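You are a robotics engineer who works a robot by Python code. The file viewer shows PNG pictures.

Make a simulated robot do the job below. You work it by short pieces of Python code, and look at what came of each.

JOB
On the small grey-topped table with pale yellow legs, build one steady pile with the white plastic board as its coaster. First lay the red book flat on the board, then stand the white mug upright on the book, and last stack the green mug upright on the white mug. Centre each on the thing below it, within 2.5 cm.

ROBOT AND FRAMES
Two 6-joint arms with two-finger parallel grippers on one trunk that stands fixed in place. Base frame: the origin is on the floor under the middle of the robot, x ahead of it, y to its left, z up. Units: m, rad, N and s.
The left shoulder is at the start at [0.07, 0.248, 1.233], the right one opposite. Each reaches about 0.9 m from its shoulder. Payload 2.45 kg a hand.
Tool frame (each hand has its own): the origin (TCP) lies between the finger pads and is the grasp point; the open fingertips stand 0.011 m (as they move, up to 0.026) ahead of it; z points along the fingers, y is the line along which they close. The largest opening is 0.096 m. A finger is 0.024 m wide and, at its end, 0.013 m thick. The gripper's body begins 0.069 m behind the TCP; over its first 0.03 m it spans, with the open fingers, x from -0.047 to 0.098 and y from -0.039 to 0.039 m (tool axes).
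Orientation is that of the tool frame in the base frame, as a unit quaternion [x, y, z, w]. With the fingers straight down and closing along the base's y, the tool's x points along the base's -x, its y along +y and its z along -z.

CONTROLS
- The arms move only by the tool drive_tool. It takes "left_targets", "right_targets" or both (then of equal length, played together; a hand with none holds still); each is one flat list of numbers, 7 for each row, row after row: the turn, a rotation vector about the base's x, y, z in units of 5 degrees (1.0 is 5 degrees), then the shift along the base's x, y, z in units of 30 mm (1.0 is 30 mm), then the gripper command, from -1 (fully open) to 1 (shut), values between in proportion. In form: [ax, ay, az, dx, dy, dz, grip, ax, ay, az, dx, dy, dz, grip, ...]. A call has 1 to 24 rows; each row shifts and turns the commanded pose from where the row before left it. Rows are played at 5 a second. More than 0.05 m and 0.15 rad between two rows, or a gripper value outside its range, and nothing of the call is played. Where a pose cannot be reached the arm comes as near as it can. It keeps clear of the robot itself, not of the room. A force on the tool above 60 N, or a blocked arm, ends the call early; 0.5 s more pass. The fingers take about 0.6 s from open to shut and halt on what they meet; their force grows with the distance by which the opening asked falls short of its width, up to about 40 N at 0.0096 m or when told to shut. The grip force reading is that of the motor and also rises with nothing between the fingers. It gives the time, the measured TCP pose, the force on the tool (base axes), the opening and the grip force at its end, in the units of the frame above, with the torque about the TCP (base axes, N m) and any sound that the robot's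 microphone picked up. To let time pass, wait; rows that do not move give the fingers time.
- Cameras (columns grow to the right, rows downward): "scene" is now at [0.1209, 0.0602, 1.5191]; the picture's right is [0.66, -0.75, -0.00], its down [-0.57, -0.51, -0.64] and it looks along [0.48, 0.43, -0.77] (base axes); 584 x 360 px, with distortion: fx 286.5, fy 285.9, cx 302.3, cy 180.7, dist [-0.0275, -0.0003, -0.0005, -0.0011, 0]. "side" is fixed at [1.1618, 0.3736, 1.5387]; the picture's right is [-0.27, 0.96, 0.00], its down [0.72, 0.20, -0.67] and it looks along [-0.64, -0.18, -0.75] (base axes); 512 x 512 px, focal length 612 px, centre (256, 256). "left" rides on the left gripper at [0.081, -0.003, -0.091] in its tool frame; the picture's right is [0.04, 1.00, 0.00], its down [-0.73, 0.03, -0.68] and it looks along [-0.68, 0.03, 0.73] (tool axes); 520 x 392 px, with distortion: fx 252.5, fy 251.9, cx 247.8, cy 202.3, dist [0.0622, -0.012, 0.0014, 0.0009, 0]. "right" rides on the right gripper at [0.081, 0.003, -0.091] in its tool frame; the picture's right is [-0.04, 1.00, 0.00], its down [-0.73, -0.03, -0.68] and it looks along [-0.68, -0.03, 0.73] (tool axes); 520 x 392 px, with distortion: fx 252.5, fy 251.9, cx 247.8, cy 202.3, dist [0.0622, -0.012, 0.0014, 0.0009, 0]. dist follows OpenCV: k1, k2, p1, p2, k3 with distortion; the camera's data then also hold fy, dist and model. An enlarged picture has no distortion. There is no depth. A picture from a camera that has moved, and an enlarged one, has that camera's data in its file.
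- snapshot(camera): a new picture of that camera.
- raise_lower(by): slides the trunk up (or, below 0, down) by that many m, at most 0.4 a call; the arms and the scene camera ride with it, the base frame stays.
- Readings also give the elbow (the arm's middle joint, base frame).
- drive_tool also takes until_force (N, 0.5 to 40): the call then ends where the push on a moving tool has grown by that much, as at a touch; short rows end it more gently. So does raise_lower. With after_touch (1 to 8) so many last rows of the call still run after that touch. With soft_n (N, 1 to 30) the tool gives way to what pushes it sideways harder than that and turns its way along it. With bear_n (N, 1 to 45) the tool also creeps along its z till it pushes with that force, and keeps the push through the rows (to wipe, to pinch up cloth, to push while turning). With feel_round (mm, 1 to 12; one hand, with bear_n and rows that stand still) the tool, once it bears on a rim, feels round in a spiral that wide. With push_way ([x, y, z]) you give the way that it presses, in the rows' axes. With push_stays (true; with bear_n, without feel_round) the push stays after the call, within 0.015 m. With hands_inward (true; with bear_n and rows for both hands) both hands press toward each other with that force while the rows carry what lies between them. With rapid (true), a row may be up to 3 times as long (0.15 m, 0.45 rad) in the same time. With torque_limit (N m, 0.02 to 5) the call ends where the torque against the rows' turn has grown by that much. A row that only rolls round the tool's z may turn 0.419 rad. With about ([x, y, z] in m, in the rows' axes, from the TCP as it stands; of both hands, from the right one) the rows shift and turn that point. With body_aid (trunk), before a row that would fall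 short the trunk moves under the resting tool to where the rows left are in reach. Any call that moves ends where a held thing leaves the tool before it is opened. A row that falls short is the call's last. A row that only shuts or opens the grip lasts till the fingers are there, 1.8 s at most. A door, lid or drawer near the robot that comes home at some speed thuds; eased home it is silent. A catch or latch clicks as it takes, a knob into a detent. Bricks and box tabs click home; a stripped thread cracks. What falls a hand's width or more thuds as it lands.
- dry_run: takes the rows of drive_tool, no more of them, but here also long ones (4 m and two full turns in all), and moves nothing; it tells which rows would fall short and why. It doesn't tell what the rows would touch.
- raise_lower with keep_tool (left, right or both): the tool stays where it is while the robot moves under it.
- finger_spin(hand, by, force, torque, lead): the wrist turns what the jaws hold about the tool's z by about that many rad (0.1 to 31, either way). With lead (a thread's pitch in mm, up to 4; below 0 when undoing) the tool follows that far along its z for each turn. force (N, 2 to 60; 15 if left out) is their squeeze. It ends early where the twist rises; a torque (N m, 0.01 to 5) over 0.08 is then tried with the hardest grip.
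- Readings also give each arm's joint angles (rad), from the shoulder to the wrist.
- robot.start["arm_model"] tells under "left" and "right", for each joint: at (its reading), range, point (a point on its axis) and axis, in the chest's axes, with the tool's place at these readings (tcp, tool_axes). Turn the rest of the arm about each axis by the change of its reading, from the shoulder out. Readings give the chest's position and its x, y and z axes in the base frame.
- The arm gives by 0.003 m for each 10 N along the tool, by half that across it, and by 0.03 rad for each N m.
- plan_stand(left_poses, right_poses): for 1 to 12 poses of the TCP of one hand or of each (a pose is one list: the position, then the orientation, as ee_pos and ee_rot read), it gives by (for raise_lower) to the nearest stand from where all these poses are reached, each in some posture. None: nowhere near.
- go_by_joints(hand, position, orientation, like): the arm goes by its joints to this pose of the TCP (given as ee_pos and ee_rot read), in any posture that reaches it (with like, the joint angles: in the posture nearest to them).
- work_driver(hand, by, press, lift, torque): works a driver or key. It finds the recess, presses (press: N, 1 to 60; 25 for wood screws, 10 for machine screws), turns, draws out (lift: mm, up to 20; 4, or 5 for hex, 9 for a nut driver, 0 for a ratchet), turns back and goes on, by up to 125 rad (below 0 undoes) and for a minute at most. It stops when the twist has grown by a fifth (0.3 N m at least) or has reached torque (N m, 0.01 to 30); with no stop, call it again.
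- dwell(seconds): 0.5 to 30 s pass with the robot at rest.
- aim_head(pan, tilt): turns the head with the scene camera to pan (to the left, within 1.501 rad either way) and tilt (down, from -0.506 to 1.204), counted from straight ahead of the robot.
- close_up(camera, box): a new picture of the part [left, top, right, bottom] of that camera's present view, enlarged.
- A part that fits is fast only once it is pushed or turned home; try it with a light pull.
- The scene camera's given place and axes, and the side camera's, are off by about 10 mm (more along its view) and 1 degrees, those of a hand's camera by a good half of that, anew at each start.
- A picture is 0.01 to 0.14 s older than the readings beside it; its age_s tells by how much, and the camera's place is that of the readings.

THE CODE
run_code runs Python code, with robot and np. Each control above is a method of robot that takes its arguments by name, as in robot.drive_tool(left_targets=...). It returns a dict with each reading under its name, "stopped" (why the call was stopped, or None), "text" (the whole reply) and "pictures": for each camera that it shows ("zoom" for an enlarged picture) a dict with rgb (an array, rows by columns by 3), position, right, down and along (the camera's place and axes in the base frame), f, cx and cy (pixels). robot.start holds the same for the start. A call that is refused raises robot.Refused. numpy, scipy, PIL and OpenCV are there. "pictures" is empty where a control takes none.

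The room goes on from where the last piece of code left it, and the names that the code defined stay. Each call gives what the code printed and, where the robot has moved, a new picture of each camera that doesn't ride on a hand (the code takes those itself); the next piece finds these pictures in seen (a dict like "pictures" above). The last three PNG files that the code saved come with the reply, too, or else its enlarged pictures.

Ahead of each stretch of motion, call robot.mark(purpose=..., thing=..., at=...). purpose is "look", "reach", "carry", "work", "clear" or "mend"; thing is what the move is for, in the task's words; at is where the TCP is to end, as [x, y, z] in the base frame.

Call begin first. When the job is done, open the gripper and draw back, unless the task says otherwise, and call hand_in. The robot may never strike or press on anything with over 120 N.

Request:
begin()

```text
The code runs in /workdir/runs/start0.
time: 0.0
left_ee_pos: [0.4085, 0.3519, 1.0625]
left_ee_rot: [0.0, 1.0, -0.001, 0.0]
left_force: [-0.2, 0.1, 0.4]
left_ft_torque: [0.0, 0.04, -0.03]
left_finger_gap: 0.0962
left_finger_force: 0.0
left_joint angles: [2.721, 0.536, 0.0, 2.271, -0.949, -0.611, 0.613]
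left_elbow: [0.2316, 0.44, 1.5146]
right_ee_pos: [0.6442, -0.051, 1.029]
right_ee_rot: [0.0, 1.0, 0.0, -0.001]
right_force: [0.2, 0.1, 0.5]
right_ft_torque: [-0.03, -0.05, 0.03]
right_finger_gap: 0.0958
right_finger_force: 0.1
right_joint angles: [2.159, -0.389, 0.0, 1.21, 0.267, -0.929, 0.169]
right_elbow: [0.3749, -0.1068, 1.3994]
trunk travel left (down, up): [-0.717, 0.123]
chest position: [0.0048, 0.0027, 1.232]
chest axes: [[1.0, 0.0, -0.0038], [0.0, 1.0, -0.0016], [0.0038, 0.0016, 1.0]]
head pan, tilt: [0.726, 0.869]
at 0 s; pictures: scene, side
```

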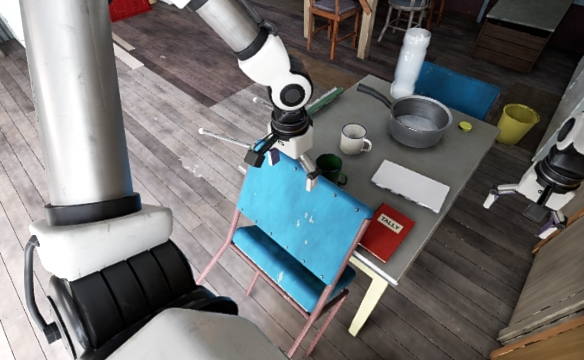

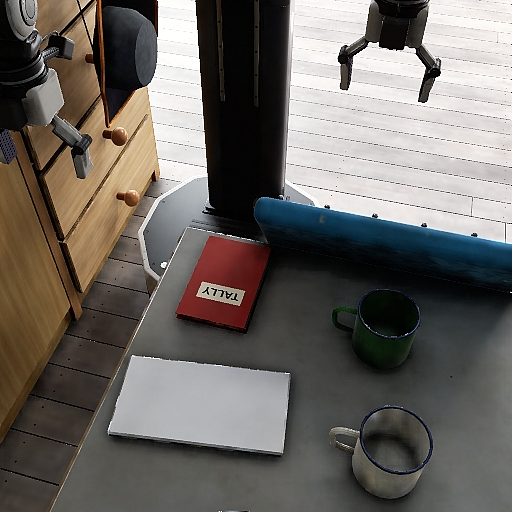

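```python
from PIL import Image
import cv2
print(robot.start.keys())
print(robot.start['arm_model'])
for k,v in robot.start['pictures'].items():
    print(k,{a:b for a,b in v.items() if a!='rgb'})
def save(p,name,scale=1):
    im=Image.fromarray(p['rgb'] if isinstance(p,dict) else p)
    if scale!=1: im=im.resize((int(im.width*scale),int(im.height*scale)),Image.LANCZOS)
    im.save(name)
P0=robot.start['pictures']
save(P0['scene'],'a.png',2); save(P0['side'],'b.png',2)
```

```text
dict_keys(['stopped', 'text', 'time', 'left_ee_pos', 'left_ee_rot', 'left_force', 'left_ft_torque', 'left_finger_gap', 'left_finger_force', 'left_joint angles', 'left_elbow', 'right_ee_pos', 'right_ee_rot', 'right_force', 'right_ft_torque', 'right_finger_gap', 'right_finger_force', 'right_joint angles', 'right_elbow', 'trunk travel left (down, up)', 'chest position', 'chest axes', 'head pan, tilt', 'pictures', 'arm_model'])
{'left': {'at': [2.72114, 0.53599, 0.0, 2.27155, -0.94876, -0.61087, 0.61244], 'range': [[-1.15192, 2.96706], [-0.40143, 2.56563], [0.0, 0.0], [0.03491, 2.51327], [-2.86234, 2.86234], [-2.00713, 2.00713], [-3.00197, 3.00197]], 'point': [[0.0653, 0.1739, 0.0008], [0.0653, 0.2462, 0.0009], [0.1045, 0.3037, 0.0896], [0.2244, 0.4377, 0.2841], [0.2982, 0.4171, 0.2133], [0.3986, 0.3477, 0.0405], [0.399, 0.3478, -0.0145]], 'axis': [[0.0, -1.0, -0.0016], [-0.9145, -0.0007, 0.4046], [0.0, 0.0, 0.0], [-0.2067, 0.8605, -0.4657], [-0.4747, 0.328, 0.8167], [-0.5748, -0.8183, -0.0055], [-0.0066, -0.0021, 1.0]], 'slides': [False, False, False, False, False, False, False], 'tcp': [0.4, 0.3482, -0.1661], 'tool_axes': [[-1.0, 0.0, -0.0066], [0.0, 1.0, 0.0021], [0.0066, 0.0021, -1.0]]}, 'right': {'at': [2.15827, -0.38991, 0.0, 1.20882, 0.26634, -0.92852, 0.16912], 'range': [[-1.15192, 2.96706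], [-0.40143, 2.56563], [0.0, 0.0], [0.03491, 2.51327], [-2.86234, 2.86234], [-2.00713, 2.00713], [-3.00197, 3.00197]], 'point': [[0.0653, -0.1779, 0.0002], [0.0653, -0.2502, 0.0001], [0.1519, -0.2075, 0.0583], [0.3712, -0.1077, 0.1683], [0.4663, -0.0832, 0.1333], [0.6341, -0.0545, 0.0076], [0.6345, -0.0543, -0.0474]], 'axis': [[0.0, -1.0, -0.0016], [0.5574, 0.0013, -0.8303], [0.0, 0.0, 0.0], [-0.3156, 0.9253, -0.2104], [0.7932, 0.1355, -0.5937], [0.1673, -0.9859, -0.0015], [0.0063, 0.0026, -1.0]], 'slides': [False, False, False, False, False, False, False], 'tcp': [0.6354, -0.0539, -0.1989], 'tool_axes': [[-1.0, 0.001, -0.0063], [0.001, 1.0, 0.0026], [0.0063, 0.0026, -1.0]]}}
scene {'position': array([0.1209, 0.0602, 1.5191]), 'right': array([ 0.6645, -0.7473, -0.0013]), 'down': array([-0.5732, -0.5086, -0.6425]), 'along': array([ 0.4795,  0.4277, -0.7663]), 'f': 286.5, 'cx': 302.3, 'cy': 180.7, 'fy': 285.9, 'dist': array([-0.0275, -0.0003, -0.0005, -0.0011,  0.    ]), 'model': 'radial', 'age_s': 0.095}
right {'position': array([ 0.5634, -0.0477,  1.1193]), 'right': array([ 4.140e-02,  9.992e-01, -6.000e-04]), 'down': array([ 0.7337, -0.03  ,  0.6788]), 'along': array([ 0.6781, -0.0286, -0.7343]), 'f': 252.5, 'cx': 247.8, 'cy': 202.3, 'fy': 251.9, 'dist': array([ 0.0622, -0.012 ,  0.0014,  0.0009,  0.    ]), 'model': 'radial', 'age_s': 0.088}
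left {'position': array([0.3281, 0.3502, 1.1527]), 'right': array([-4.060e-02,  9.992e-01, -8.000e-04]), 'down': array([0.7344, 0.0305, 0.6781]), 'along': array([ 0.6776,  0.0271, -0.735 ]), 'f': 252.5, 'cx': 247.8, 'cy': 202.3, 'fy': 251.9, 'dist': array([ 0.0622, -0.012 ,  0.0014,  0.0009,  0.    ]), 'model': 'radial', 'age_s': 0.101}
side {'position': array([1.1618, 0.3736, 1.5387]), 'right': array([-0.2694,  0.963 ,  0.    ]), 'down': array([ 0.7181,  0.2009, -0.6663]), 'along': array([-0.6416, -0.1795, -0.7457]), 'f': 612.3, 'cx': 256.0, 'cy': 256.0, 'age_s': 0.088}
at 0 s; pictures: a.png, b.png
```

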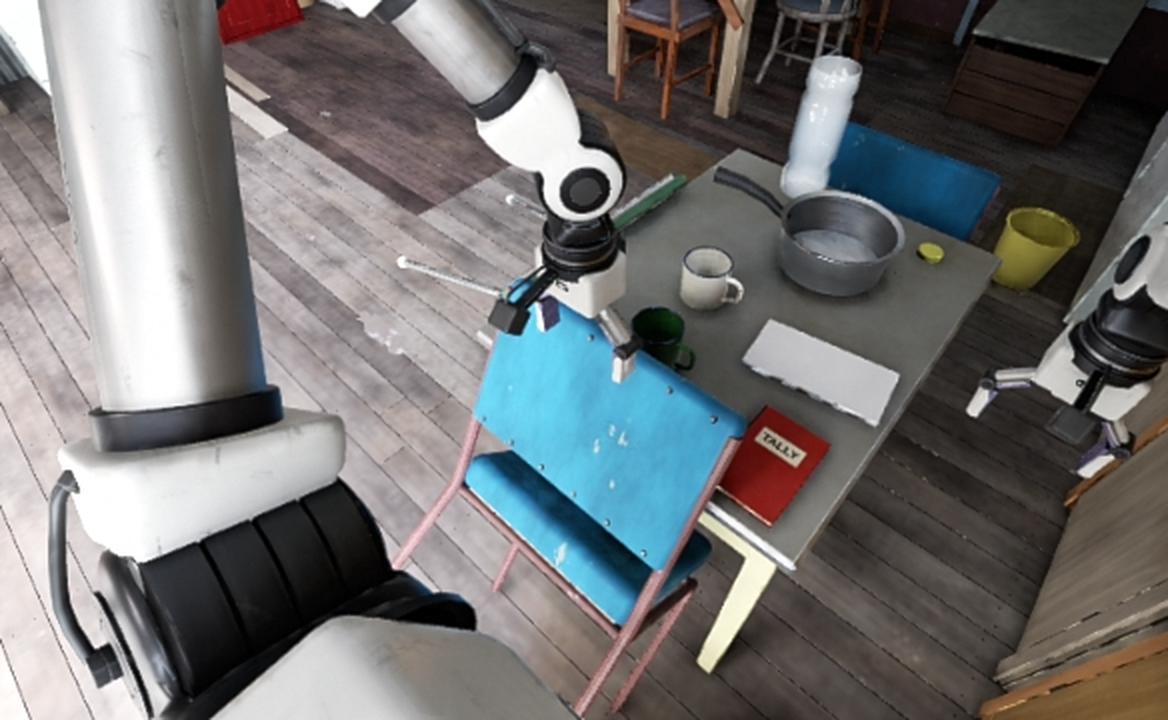

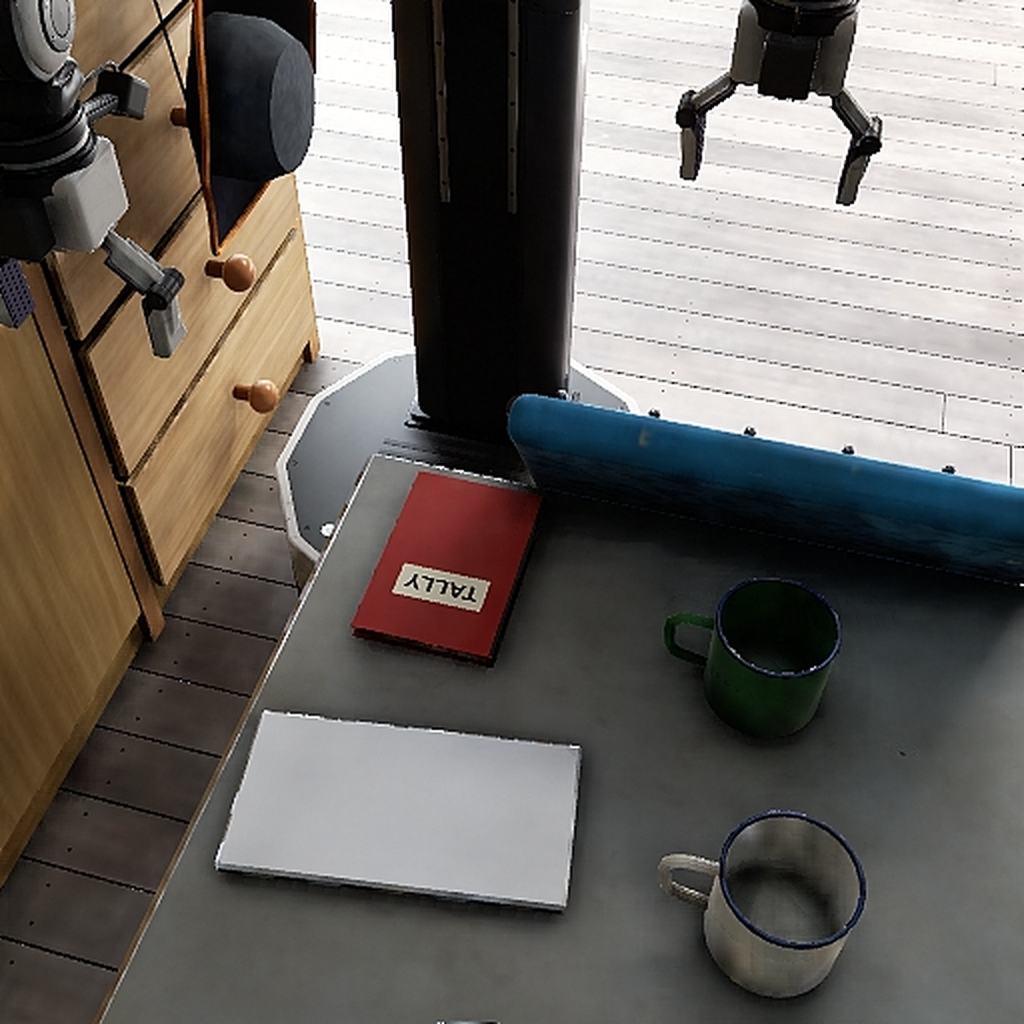

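```python
save(P0['left'],'a.png',2); save(P0['right'],'b.png',2)
z=robot.close_up(camera='side',box=[160,215,290,345])
Zs_book=z['pictures']['zoom']; print({a:b for a,b in Zs_book.items() if a!='rgb'},Zs_book['rgb'].shape)
save(Zs_book,'c.png')
```

```text
{'position': array([1.1618, 0.3736, 1.5387]), 'right': array([-0.2694,  0.963 ,  0.    ]), 'down': array([ 0.7181,  0.2009, -0.6663]), 'along': array([-0.6416, -0.1795, -0.7457]), 'f': 2411.5, 'cx': 378.1, 'cy': 161.5, 'age_s': 0.088} (512, 512, 3)
at 0 s; pictures: a.png, b.png, c.png
```

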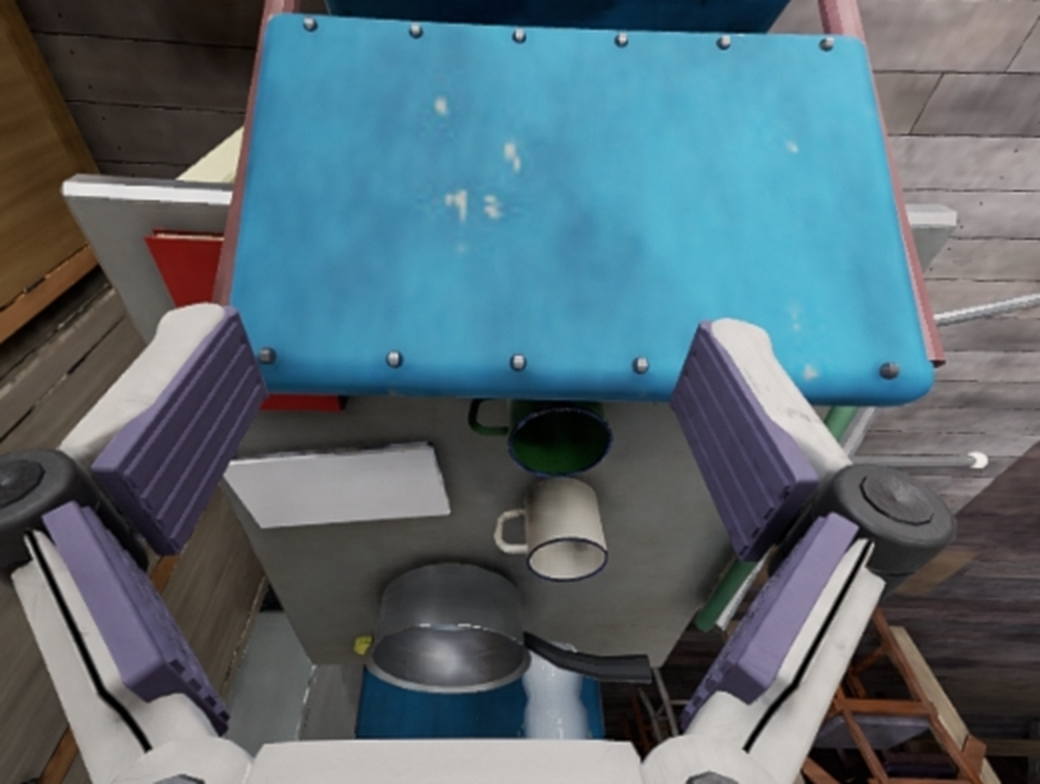

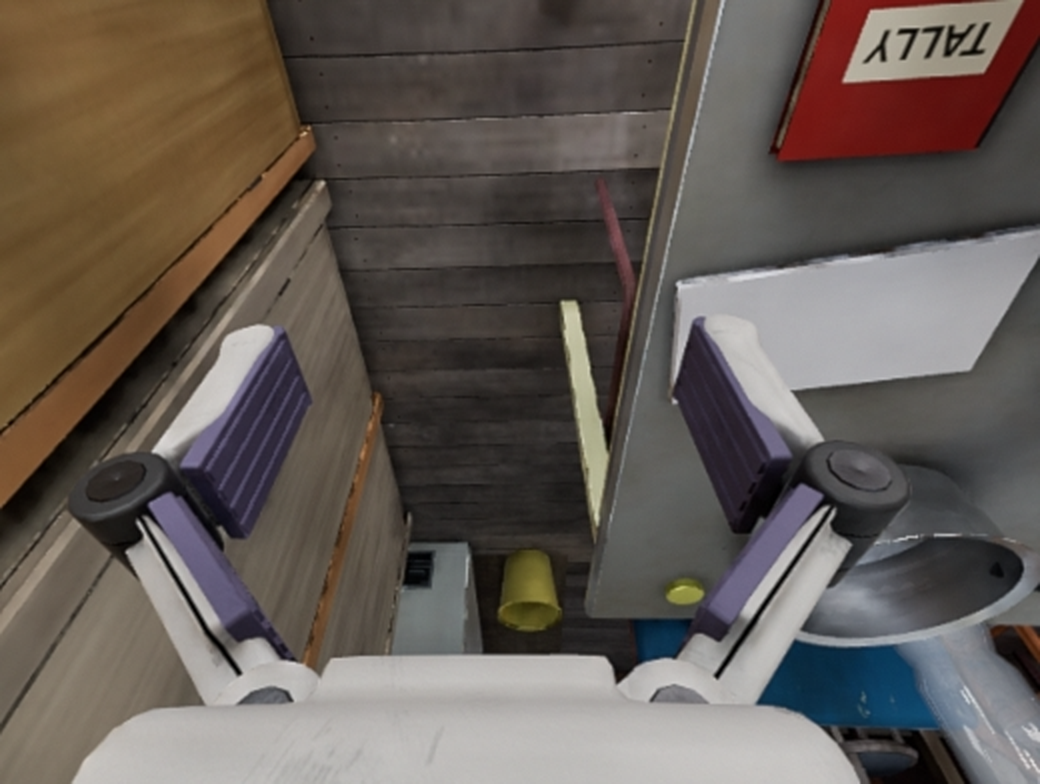

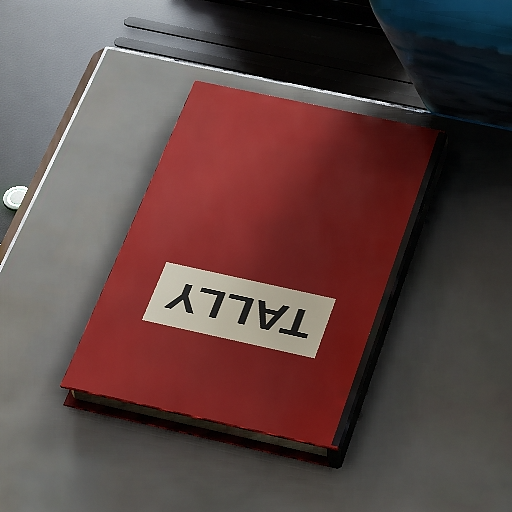

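```python
def zoom(cam,box):
    return robot.close_up(camera=cam,box=box)['pictures']['zoom']
Zc_book=zoom('scene',[345,190,445,290]); save(Zc_book,'a.png',2 if Zc_book['rgb'].shape[0]<450 else 1)
Zc_board=zoom('scene',[360,140,460,230]); save(Zc_board,'b.png',2)
Zc_mugs=zoom('scene',[295,110,385,200]); save(Zc_mugs,'c.png',2)
for Z in (Zc_book,Zc_board,Zc_mugs): print({a:b for a,b in Z.items() if a!='rgb'},Z['rgb'].shape)
```

```text
{'position': array([0.1209, 0.0602, 1.5191]), 'right': array([ 0.6645, -0.7473, -0.0013]), 'down': array([-0.5732, -0.5086, -0.6425]), 'along': array([ 0.4795,  0.4277, -0.7663]), 'f': 1012.3, 'cx': -39.2, 'cy': -33.0, 'age_s': 0.095} (359, 584, 3)
{'position': array([0.1209, 0.0602, 1.5191]), 'right': array([ 0.6645, -0.7473, -0.0013]), 'down': array([-0.5732, -0.5086, -0.6425]), 'along': array([ 0.4795,  0.4277, -0.7663]), 'f': 1129.1, 'cx': -136.4, 'cy': 162.1, 'age_s': 0.095} (359, 584, 3)
{'position': array([0.1209, 0.0602, 1.5191]), 'right': array([ 0.6645, -0.7473, -0.0013]), 'down': array([-0.5732, -0.5086, -0.6425]), 'along': array([ 0.4795,  0.4277, -0.7663]), 'f': 1136.7, 'cx': 141.6, 'cy': 282.3, 'age_s': 0.095} (359, 584, 3)
at 0 s; pictures: a.png, b.png, c.png
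```

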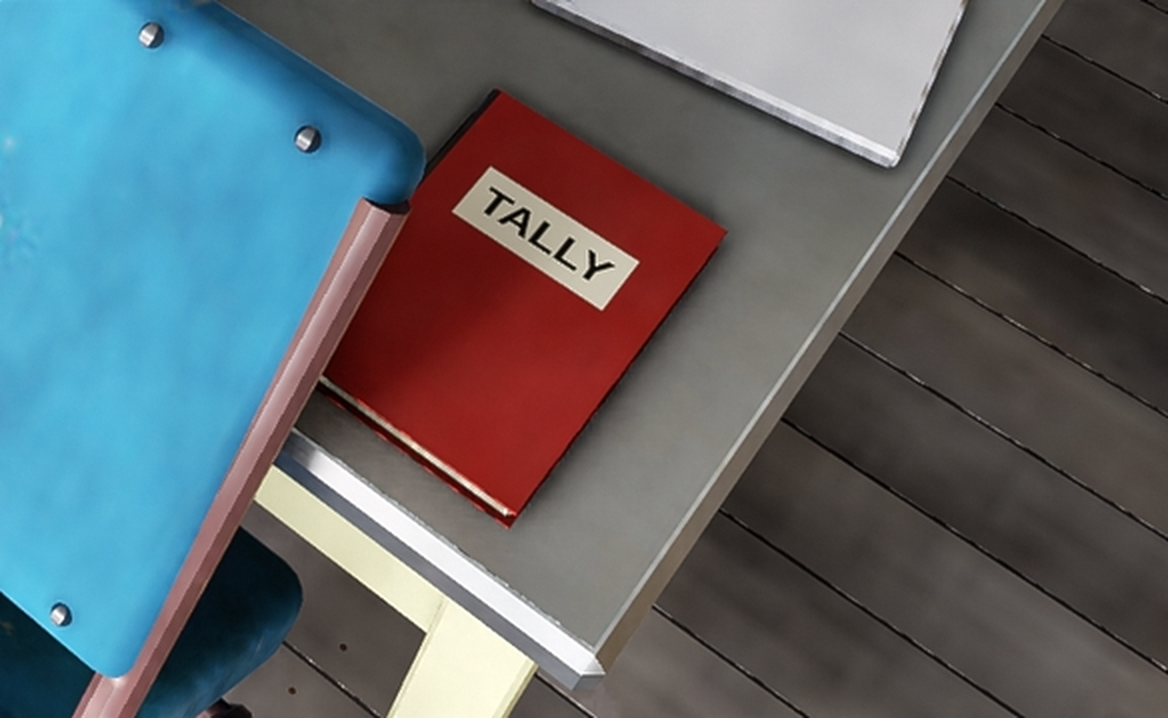

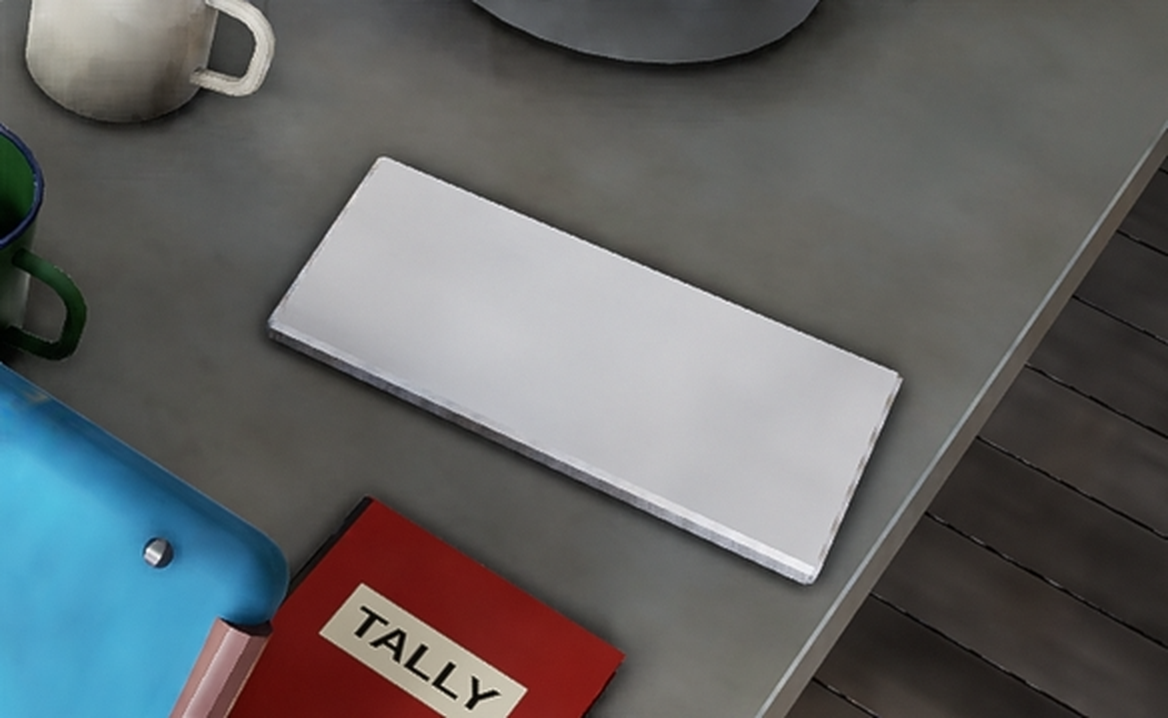

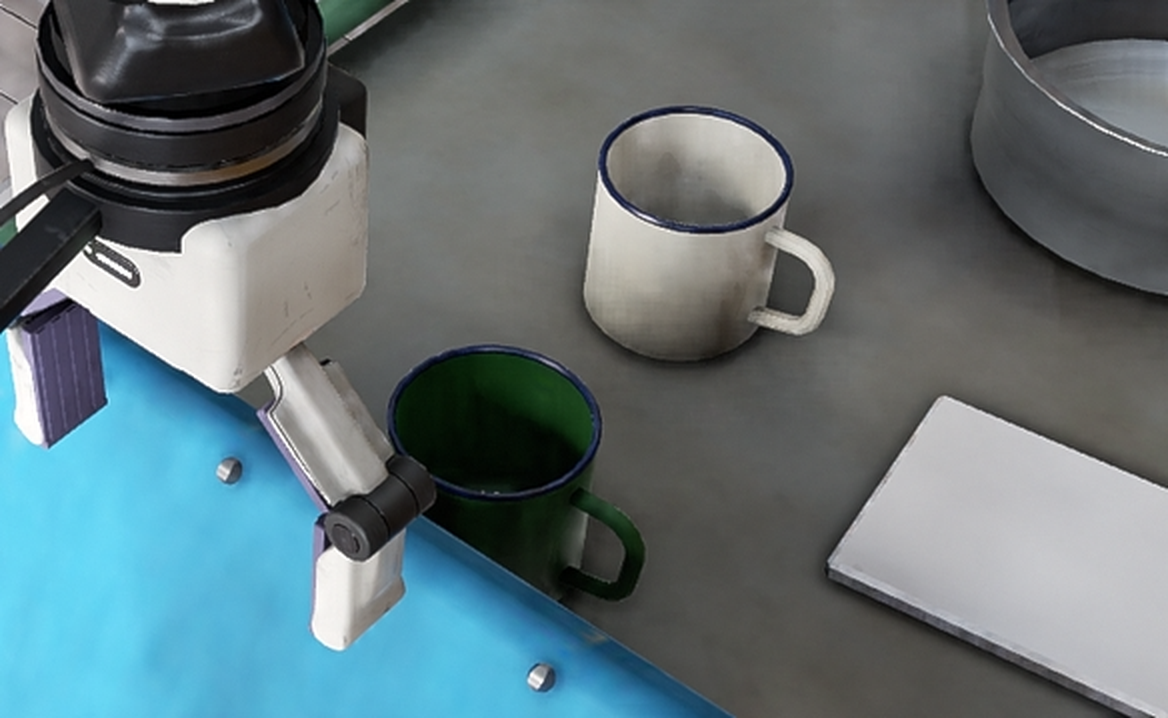

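```python
Zs_board=zoom('side',[95,300,305,510]); save(Zs_board,'a.png',2)
Zs_green=zoom('side',[320,270,435,385]); save(Zs_green,'b.png',2)
Zs_white=zoom('side',[320,390,440,510]); save(Zs_white,'c.png',2)
```

```text
at 0 s; pictures: a.png, b.png, c.png
```

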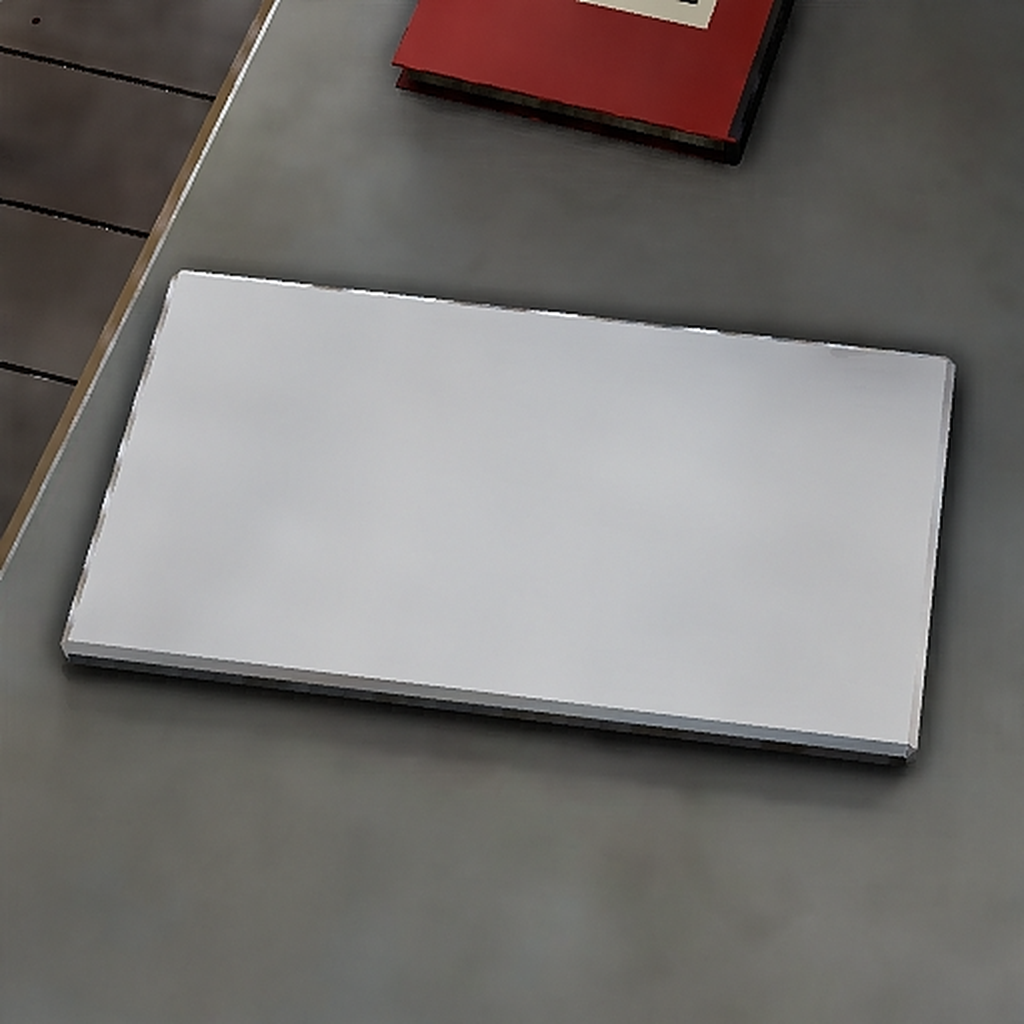

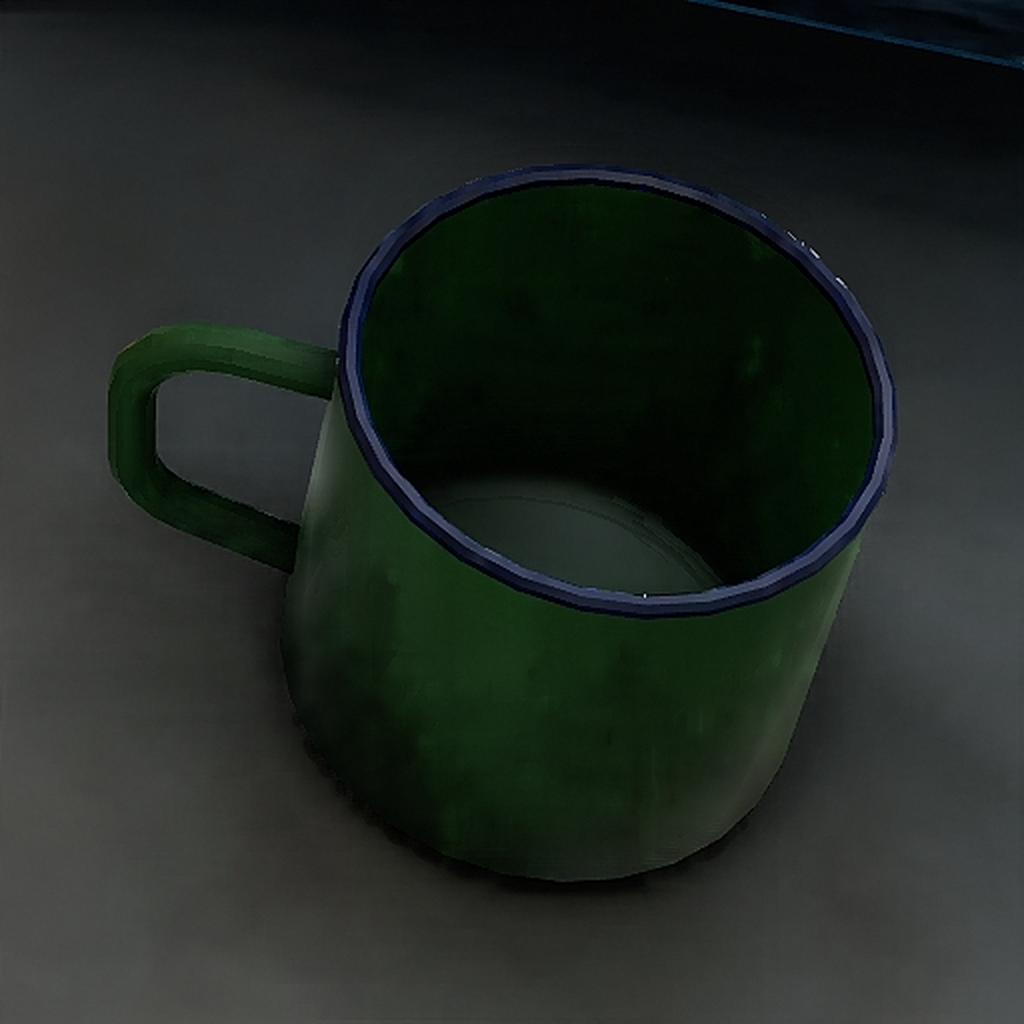

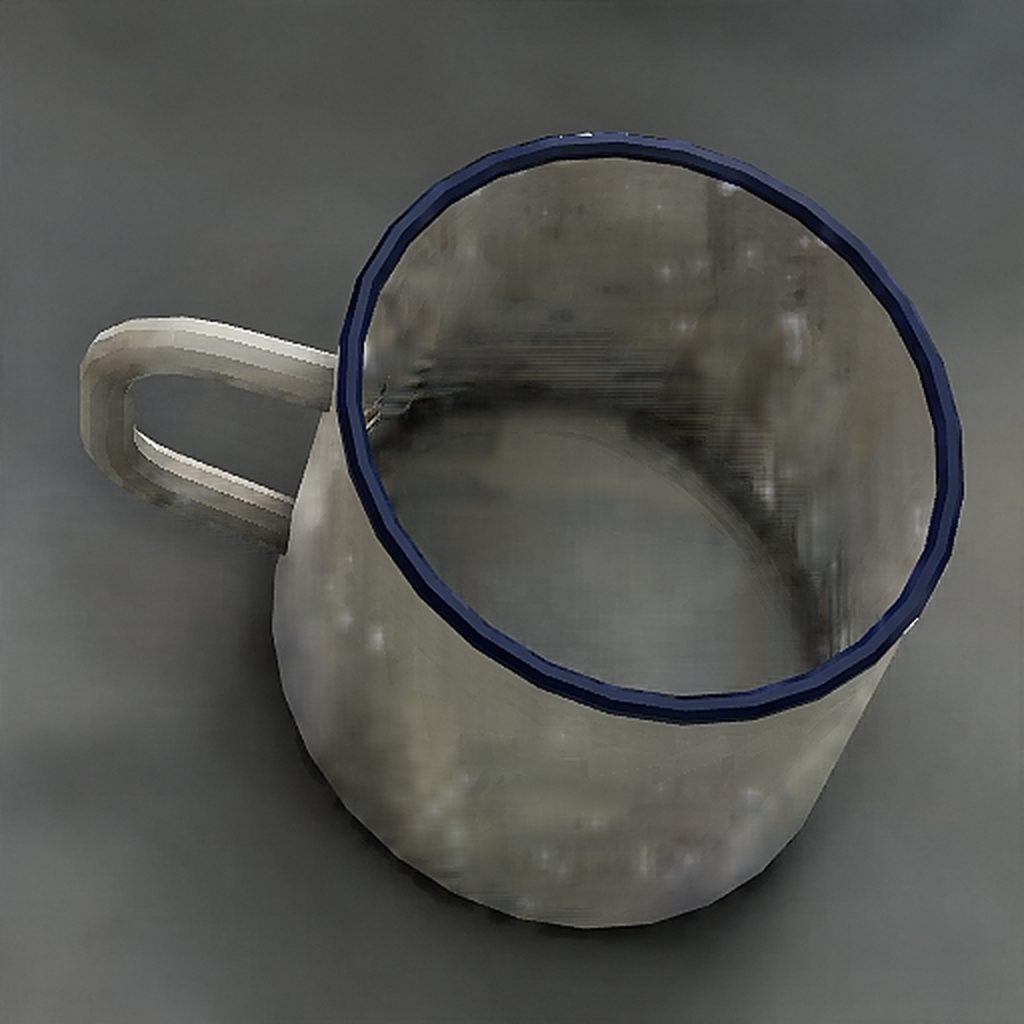

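```python
Zr_book=zoom('right',[360,0,520,120]); save(Zr_book,'a.png',2)
Zr_board=zoom('right',[320,90,520,240]); save(Zr_board,'b.png',2)
Zl_mugs=zoom('left',[200,185,350,300]); save(Zl_mugs,'c.png',2)
```

```text
at 0 s; pictures: a.png, b.png, c.png
```

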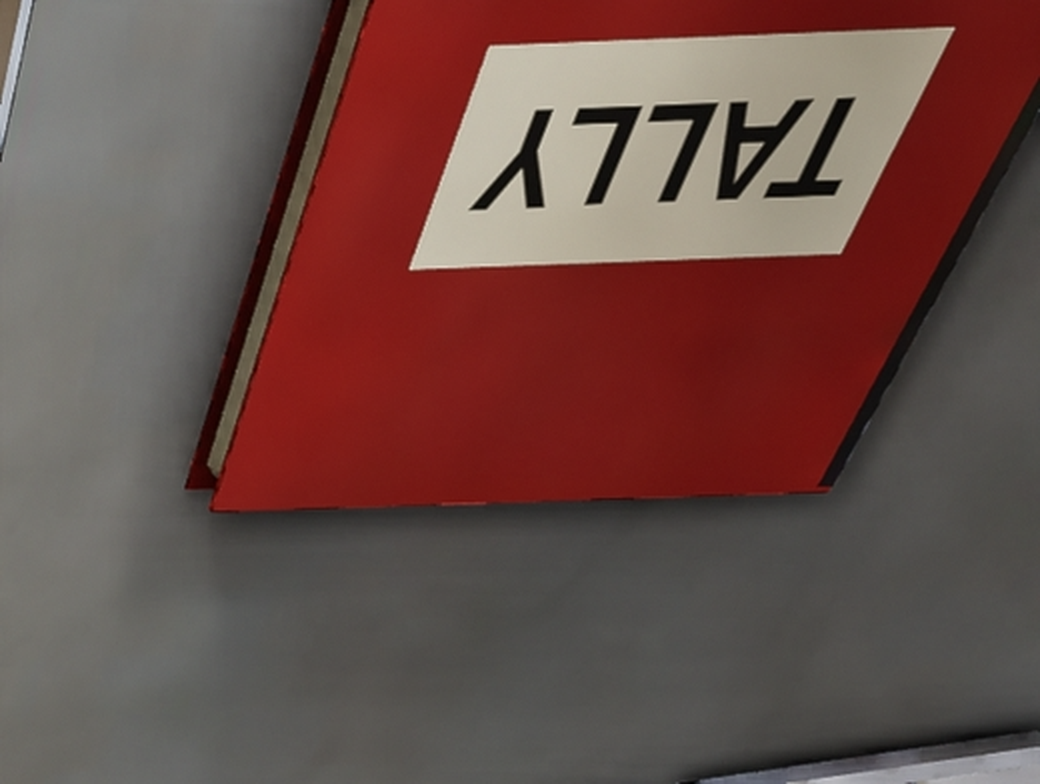

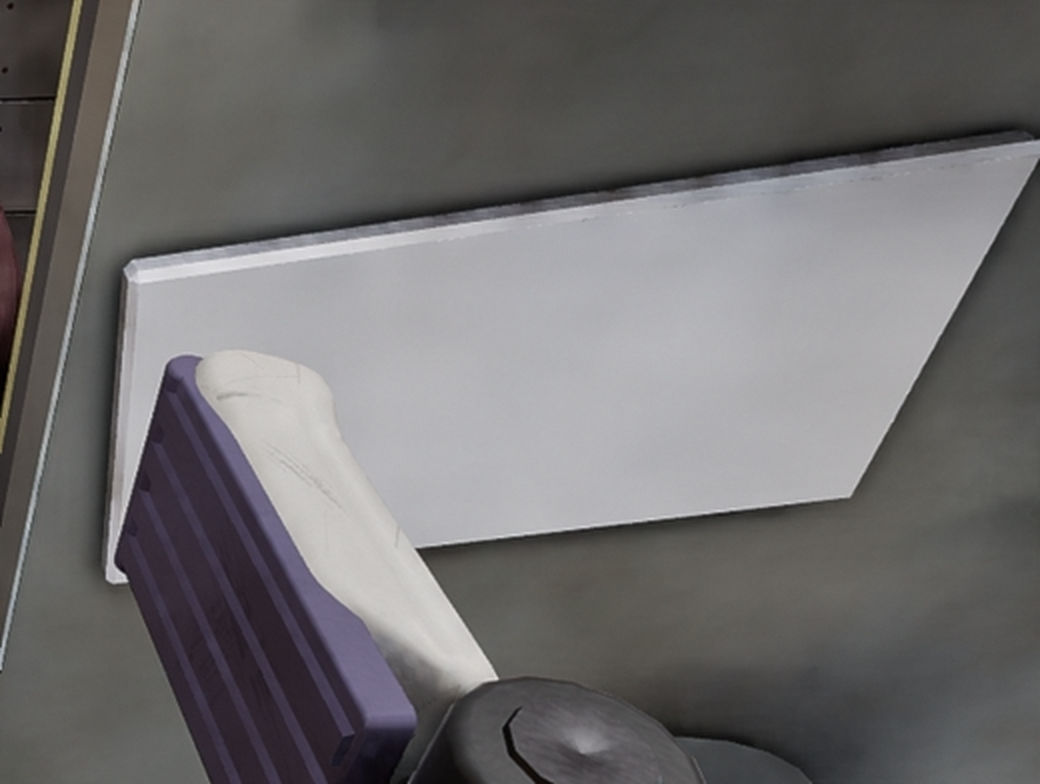

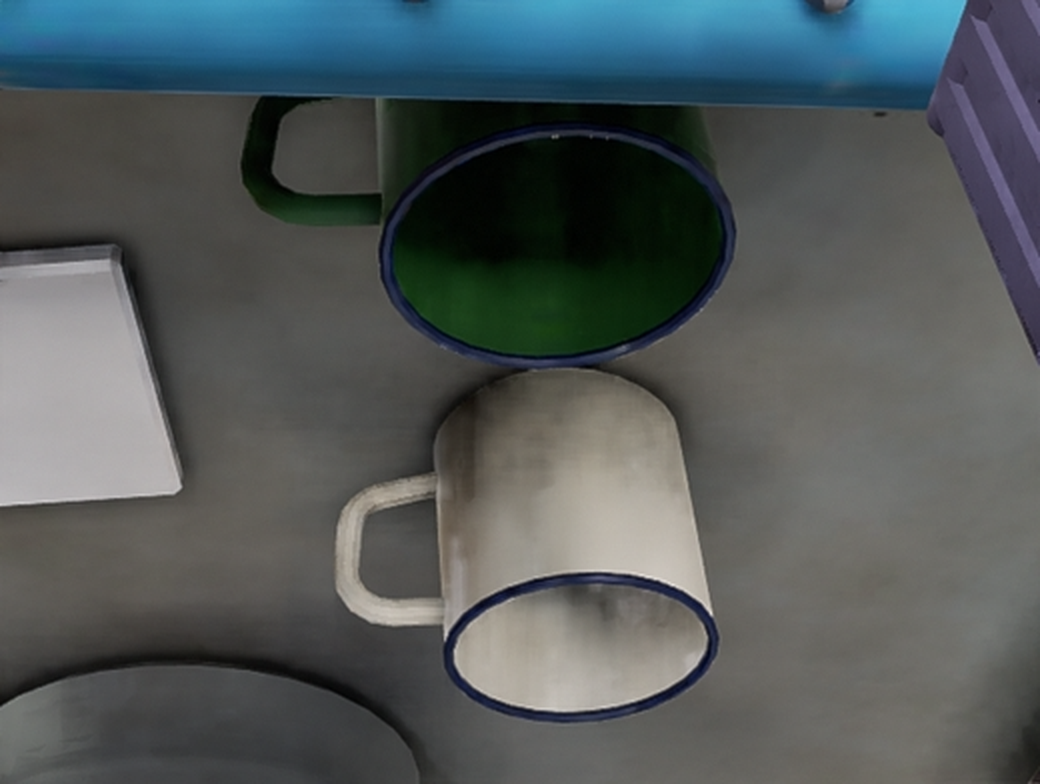

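```python
from scipy.spatial.transform import Rotation as R
from scipy.optimize import least_squares
def camR(p): return np.array([p['right'],p['down'],p['along']]).T
def ortho(M):
    u,s,vt=np.linalg.svd(M); return u@vt
def cam(p,c=None):
    M=ortho(camR(p)); t=np.array(p['position'],float)
    if c is not None:
        t=t+M@c[:3]; M=M@R.from_rotvec(c[3:6]).as_matrix()
    return M,t
def proj(p,X,c=None):
    M,t=cam(p,c); Y=(np.atleast_2d(X)-t)@M
    x=Y[:,0]/Y[:,2]; y=Y[:,1]/Y[:,2]
    if 'dist' in p and p['dist'] is not None:
        k1,k2,p1,p2,k3=p['dist']; r2=x*x+y*y; d=1+k1*r2+k2*r2*r2+k3*r2**3
        x,y=x*d+2*p1*x*y+p2*(r2+2*x*x), y*d+p1*(r2+2*y*y)+2*p2*x*y
    return np.c_[p['f']*x+p['cx'],p.get('fy',p['f'])*y+p['cy']]
def ray(p,uv,c=None):
    M,t=cam(p,c)
    K=np.array([[p['f'],0,p['cx']],[0,p.get('fy',p['f']),p['cy']],[0,0,1.]])
    d=p.get('dist'); d=np.zeros(5) if d is None else np.array(d,float)
    n=cv2.undistortPoints(np.array(uv,float).reshape(1,1,2),K,d).ravel()
    v=M@np.array([n[0],n[1],1]); return t,v/np.linalg.norm(v)
def onz(p,uv,z,c=None):
    t,v=ray(p,uv,c); return t+v*(z-t[2])/v[2]
def tri(obs):
    A=np.zeros((3,3));b=np.zeros(3)
    for t,v in obs:
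        Q=np.eye(3)-np.outer(v,v);A+=Q;b+=Q@t
    return np.linalg.solve(A,b)
h=lambda u,v:(u/2,v/2)
OBS={
'l1':[('scene',Zc_book,h(492,166)),('side',Zs_book,(316,358)),('right',Zr_book,h(843,253))],
'l2':[('scene',Zc_book,h(452,211)),('side',Zs_book,(336,299)),('right',Zr_book,h(955,27))],
'l3':[('scene',Zc_book,h(639,262)),('side',Zs_book,(142,320)),('right',Zr_book,h(409,270))],
'l4':[('scene',Zc_book,h(602,310)),('side',Zs_book,(166,262)),('right',Zr_book,h(489,45))],
'bFR':[('scene',Zc_book,h(727,231)),('side',Zs_book,(61,386)),('right',Zr_book,h(211,510))],
'bFL':[('scene',Zc_book,h(497,90)),('side',Zs_book,(338,447)),('right',Zr_book,h(831,489))],
'bNR':[('scene',Zc_book,h(516,514)),('side',Zs_book,(196,81))],
'bFRb':[('side',Zs_book,(63,404)),('right',Zr_book,h(185,488))],
'tNR':[('scene',Zc_book,h(597,652)),('side',Zs_book,(107,48)),('left',P0['left'],h(64,193))],
'wFL':[('scene',Zc_board,h(384,157)),('side',Zs_board,h(910,746)),('right',Zr_board,h(851,496)),('left',Zl_mugs,h(176,492))],
'wNL':[('scene',Zc_board,h(274,319)),('side',Zs_board,h(947,359)),('left',Zl_mugs,h(112,259))],
'wNR':[('scene',Zc_board,h(812,568)),('side',Zs_board,h(181,274)),('right',Zr_board,h(137,281))],
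'wFR':[('scene',Zc_board,h(897,375)),('side',Zs_board,h(71,640)),('right',Zr_board,h(112,582))],
}
CN=['scene','side','left','right']
def BA(OBS,extra=None):
    names=list(OBS); X0=[tri([ray(p,uv) for _,p,uv in OBS[n]]) for n in names]
    def f(x):
        C={n:x[6*i:6*i+6] for i,n in enumerate(CN)}; X=x[24:].reshape(-1,3); r=[]
        for n in CN:
            s=1 if n in('scene','side') else .6
            r+=list(C[n][:3]/(np.array([.007,.007,.012])*s))+list(C[n][3:]/(0.012*s))
        for n,Xi in zip(names,X):
            for cn,p,uv in OBS[n]:
                r+=list((proj(p,Xi,C[cn])[0]-uv)/1.2)
        if extra: r+=extra(C,dict(zip(names,X)))
        return np.array(r)
    s=least_squares(f,np.r_[np.zeros(24),np.ravel(X0)],x_scale=0.01)
    return {n:s.x[6*i:6*i+6] for i,n in enumerate(CN)},dict(zip(names,s.x[24:].reshape(-1,3))),s
np.set_printoptions(precision=4,suppress=True,linewidth=150)
C,X,s=BA(OBS)
for k in C: print(k,C[k])
for k in X: print(k,X[k])
print(s.fun)
print(np.linalg.norm(X['bFR']-X['bFL']),np.linalg.norm(X['bFR']-X['bNR']))
```

```text
scene [-0.0011  0.001  -0.0023  0.0008 -0.0076  0.0026]
side [ 0.0004 -0.0013 -0.0007 -0.0023  0.0026  0.0081]
left [0.001  0.0018 0.0077 0.0014 0.0013 0.0014]
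right [-0.0013 -0.0013 -0.0049  0.      0.0018 -0.0058]
l1 [0.6295 0.2021 0.7991]
l2 [0.5997 0.2018 0.799 ]
l3 [0.6294 0.1318 0.7992]
l4 [0.5994 0.1317 0.7994]
bFR [0.6667 0.1121 0.7983]
bFL [0.6667 0.2215 0.7985]
bNR [0.5018 0.1123 0.799 ]
bFRb [0.6666 0.1117 0.7865]
tNR [0.4818 0.0639 0.7865]
wFL [0.8359 0.3166 0.7948]
wNL [0.7212 0.2999 0.794 ]
wNR [0.7519 0.0774 0.7944]
wFR [0.8655 0.0932 0.794 ]
[-0.1526  0.1409 -0.1944  0.0704 -0.634   0.2135  0.0573 -0.184  -0.0619 -0.1955  0.2174  0.6738  0.237   0.4265  1.0628  0.1916  0.178   0.2003
 -0.2986 -0.3101 -0.6753  0.0009  0.2561 -0.811  -0.6093 -0.1146 -0.3949  0.0729  0.0803  0.0021  0.3893  0.069   0.0333  0.1369  0.085  -0.0652
  0.2807 -0.2373  0.039   0.0816 -0.0045 -0.142   0.3568  0.0167  0.1915  0.015  -0.0185 -0.0279  0.0439  0.1374  0.1559 -0.0636 -0.0703  0.0995
  0.0538 -0.7963 -0.1446  0.0974 -0.0545 -0.3344  0.187   0.0552  0.1172  0.0039  0.4631 -0.2166 -0.3661  0.1906 -0.3498 -0.1766 -0.3144 -0.0577
  0.1596 -0.1996 -0.0821 -1.0401  0.0501 -0.2824 -0.3061  0.3261 -0.0338 -0.8606 -0.2382  1.3057  0.2774  0.0898 -0.002   0.9097  0.1119  0.5714
  0.0129  0.0411  0.2914  0.2892 -0.1778  0.101  -0.5427  0.0476  0.5058 -0.1718]
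0.10938223670655428 0.16496211808232336
at 0 s; pictures: none, as the robot has not moved
```

```python
def fitcircle(views,x0):
    # views: (camname,pic,[uv...]) points on the centre line of the rim
    def f(x):
        r=[]
        for cn,p,pts in views:
            for uv in pts:
                Q=onz(p,uv,x[2],C[cn]); r.append((np.hypot(*(Q[:2]-x[:2]))-x[3])*1000)
        return r
    s=least_squares(f,x0); return s.x,s.fun
H=lambda L:[h(*a) for a in L]
gv=[('side',Zs_green,H([(585,174),(350,355),(645,605),(885,420),(420,510),(790,255),(430,217),(830,545)])),
    ('scene',Zc_mugs,H([(490,349),(598,425),(500,496),(391,415),(570,375),(420,370),(570,478)])),
    ('left',Zl_mugs,H([(570,130),(386,255),(550,362),(728,235),(450,162),(680,160),(440,335),(680,315)]))]
wv=[('side',Zs_white,H([(600,146),(350,390),(700,709),(948,460),(445,195),(850,250),(450,610),(890,635)])),
    ('scene',Zc_mugs,H([(690,109),(602,165),(700,229),(790,172),(630,122),(760,128),(635,210),(765,214)])),
    ('left',Zl_mugs,H([(590,579),(449,655),(575,717),(713,642),(490,603),(680,602),(485,697),(675,690)]))]
G,r=fitcircle(gv,[.65,.42,.87,.04]);print(G,r)
W,r=fitcircle(wv,[.83,.42,.87,.04]);print(W,r)
zt=0.786
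# table right edge
for uv in [(597,652),(700,487),(830,305),(1050,0)]: print('edge',onz(Zc_book,h(*uv),zt,C['scene']))
for uv in [(755,715),(960,410),(1166,128)]: print('edge',onz(Zc_board,h(*uv),zt,C['scene']))
for uv in [(278,0),(0,578)]: print('edge side',onz(Zs_board,h(*uv),zt,C['side']))
for uv in [(262,0),(0,545)]: print('edge side outer',onz(Zs_board,h(*uv),zt-.004,C['side']))
# chair studs
def T(*o): 
    rs=[ray(p,uv,C[cn]) for cn,p,uv in o]; Q=tri(rs)
    return Q,[round(np.linalg.norm(np.cross(Q-t,v)),4) for t,v in rs]
print('stud1',T(('scene',Zc_book,h(307,138)),('left',P0['left'],h(266,355))))
print('stud2',T(('scene',Zc_book,h(150,35)),('left',P0['left'],h(394,358))))
print('studlow',T(('scene',Zc_book,h(60,614)),('left',P0['left'],h(310,23))))
print('stud5',T(('scene',Zc_mugs,h(229,470)),('left',P0['left'],h(641,365))))
Zs_chair=zoom('side',[230,160,400,330]); save(Zs_chair,'a.png',2)
```

```text
[0.6361 0.4167 0.8654 0.0404] [ 0.4323 -0.0328  0.1033  0.0419 -0.1792 -1.0718  0.1079  0.2411  0.0403 -0.2843 -0.4336  1.4598 -0.2437  0.4983  0.3511 -0.2751  0.4524  0.3488
 -0.0128  0.0574 -0.579  -0.1272 -0.8951]
[0.8155 0.4465 0.8653 0.0405] [ 0.1563 -0.0449  0.0179 -0.3177  0.1565 -0.1944  0.2708  0.5402 -0.6466  1.0376  0.5449  0.1493  0.1175  0.3265  0.7753  0.2207 -0.4968 -0.0549
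  0.4201  0.3627 -0.4874 -1.645  -1.0975 -0.1112]
edge [0.4821 0.0636 0.786 ]
edge [0.5648 0.0665 0.786 ]
edge [0.6718 0.065  0.786 ]
edge [0.8863 0.0612 0.786 ]
edge [0.6843 0.0653 0.786 ]
edge [0.8732 0.0666 0.786 ]
edge [1.0931 0.0625 0.786 ]
edge side [0.6446 0.0639 0.786 ]
edge side [0.8506 0.0642 0.786 ]
edge side outer [0.6432 0.0573 0.782 ]
edge side outer [0.8398 0.0583 0.782 ]
stud1 (array([0.5092, 0.2325, 0.9229]), [np.float64(0.0002), np.float64(0.0002)])
stud2 (array([0.5084, 0.3021, 0.923 ]), [np.float64(0.0), np.float64(0.0)])
studlow (array([0.3855, 0.2317, 0.7232]), [np.float64(0.0013), np.float64(0.0013)])
stud5 (array([0.5073, 0.4402, 0.9247]), [np.float64(0.0005), np.float64(0.0005)])
at 0 s; pictures: a.png
```

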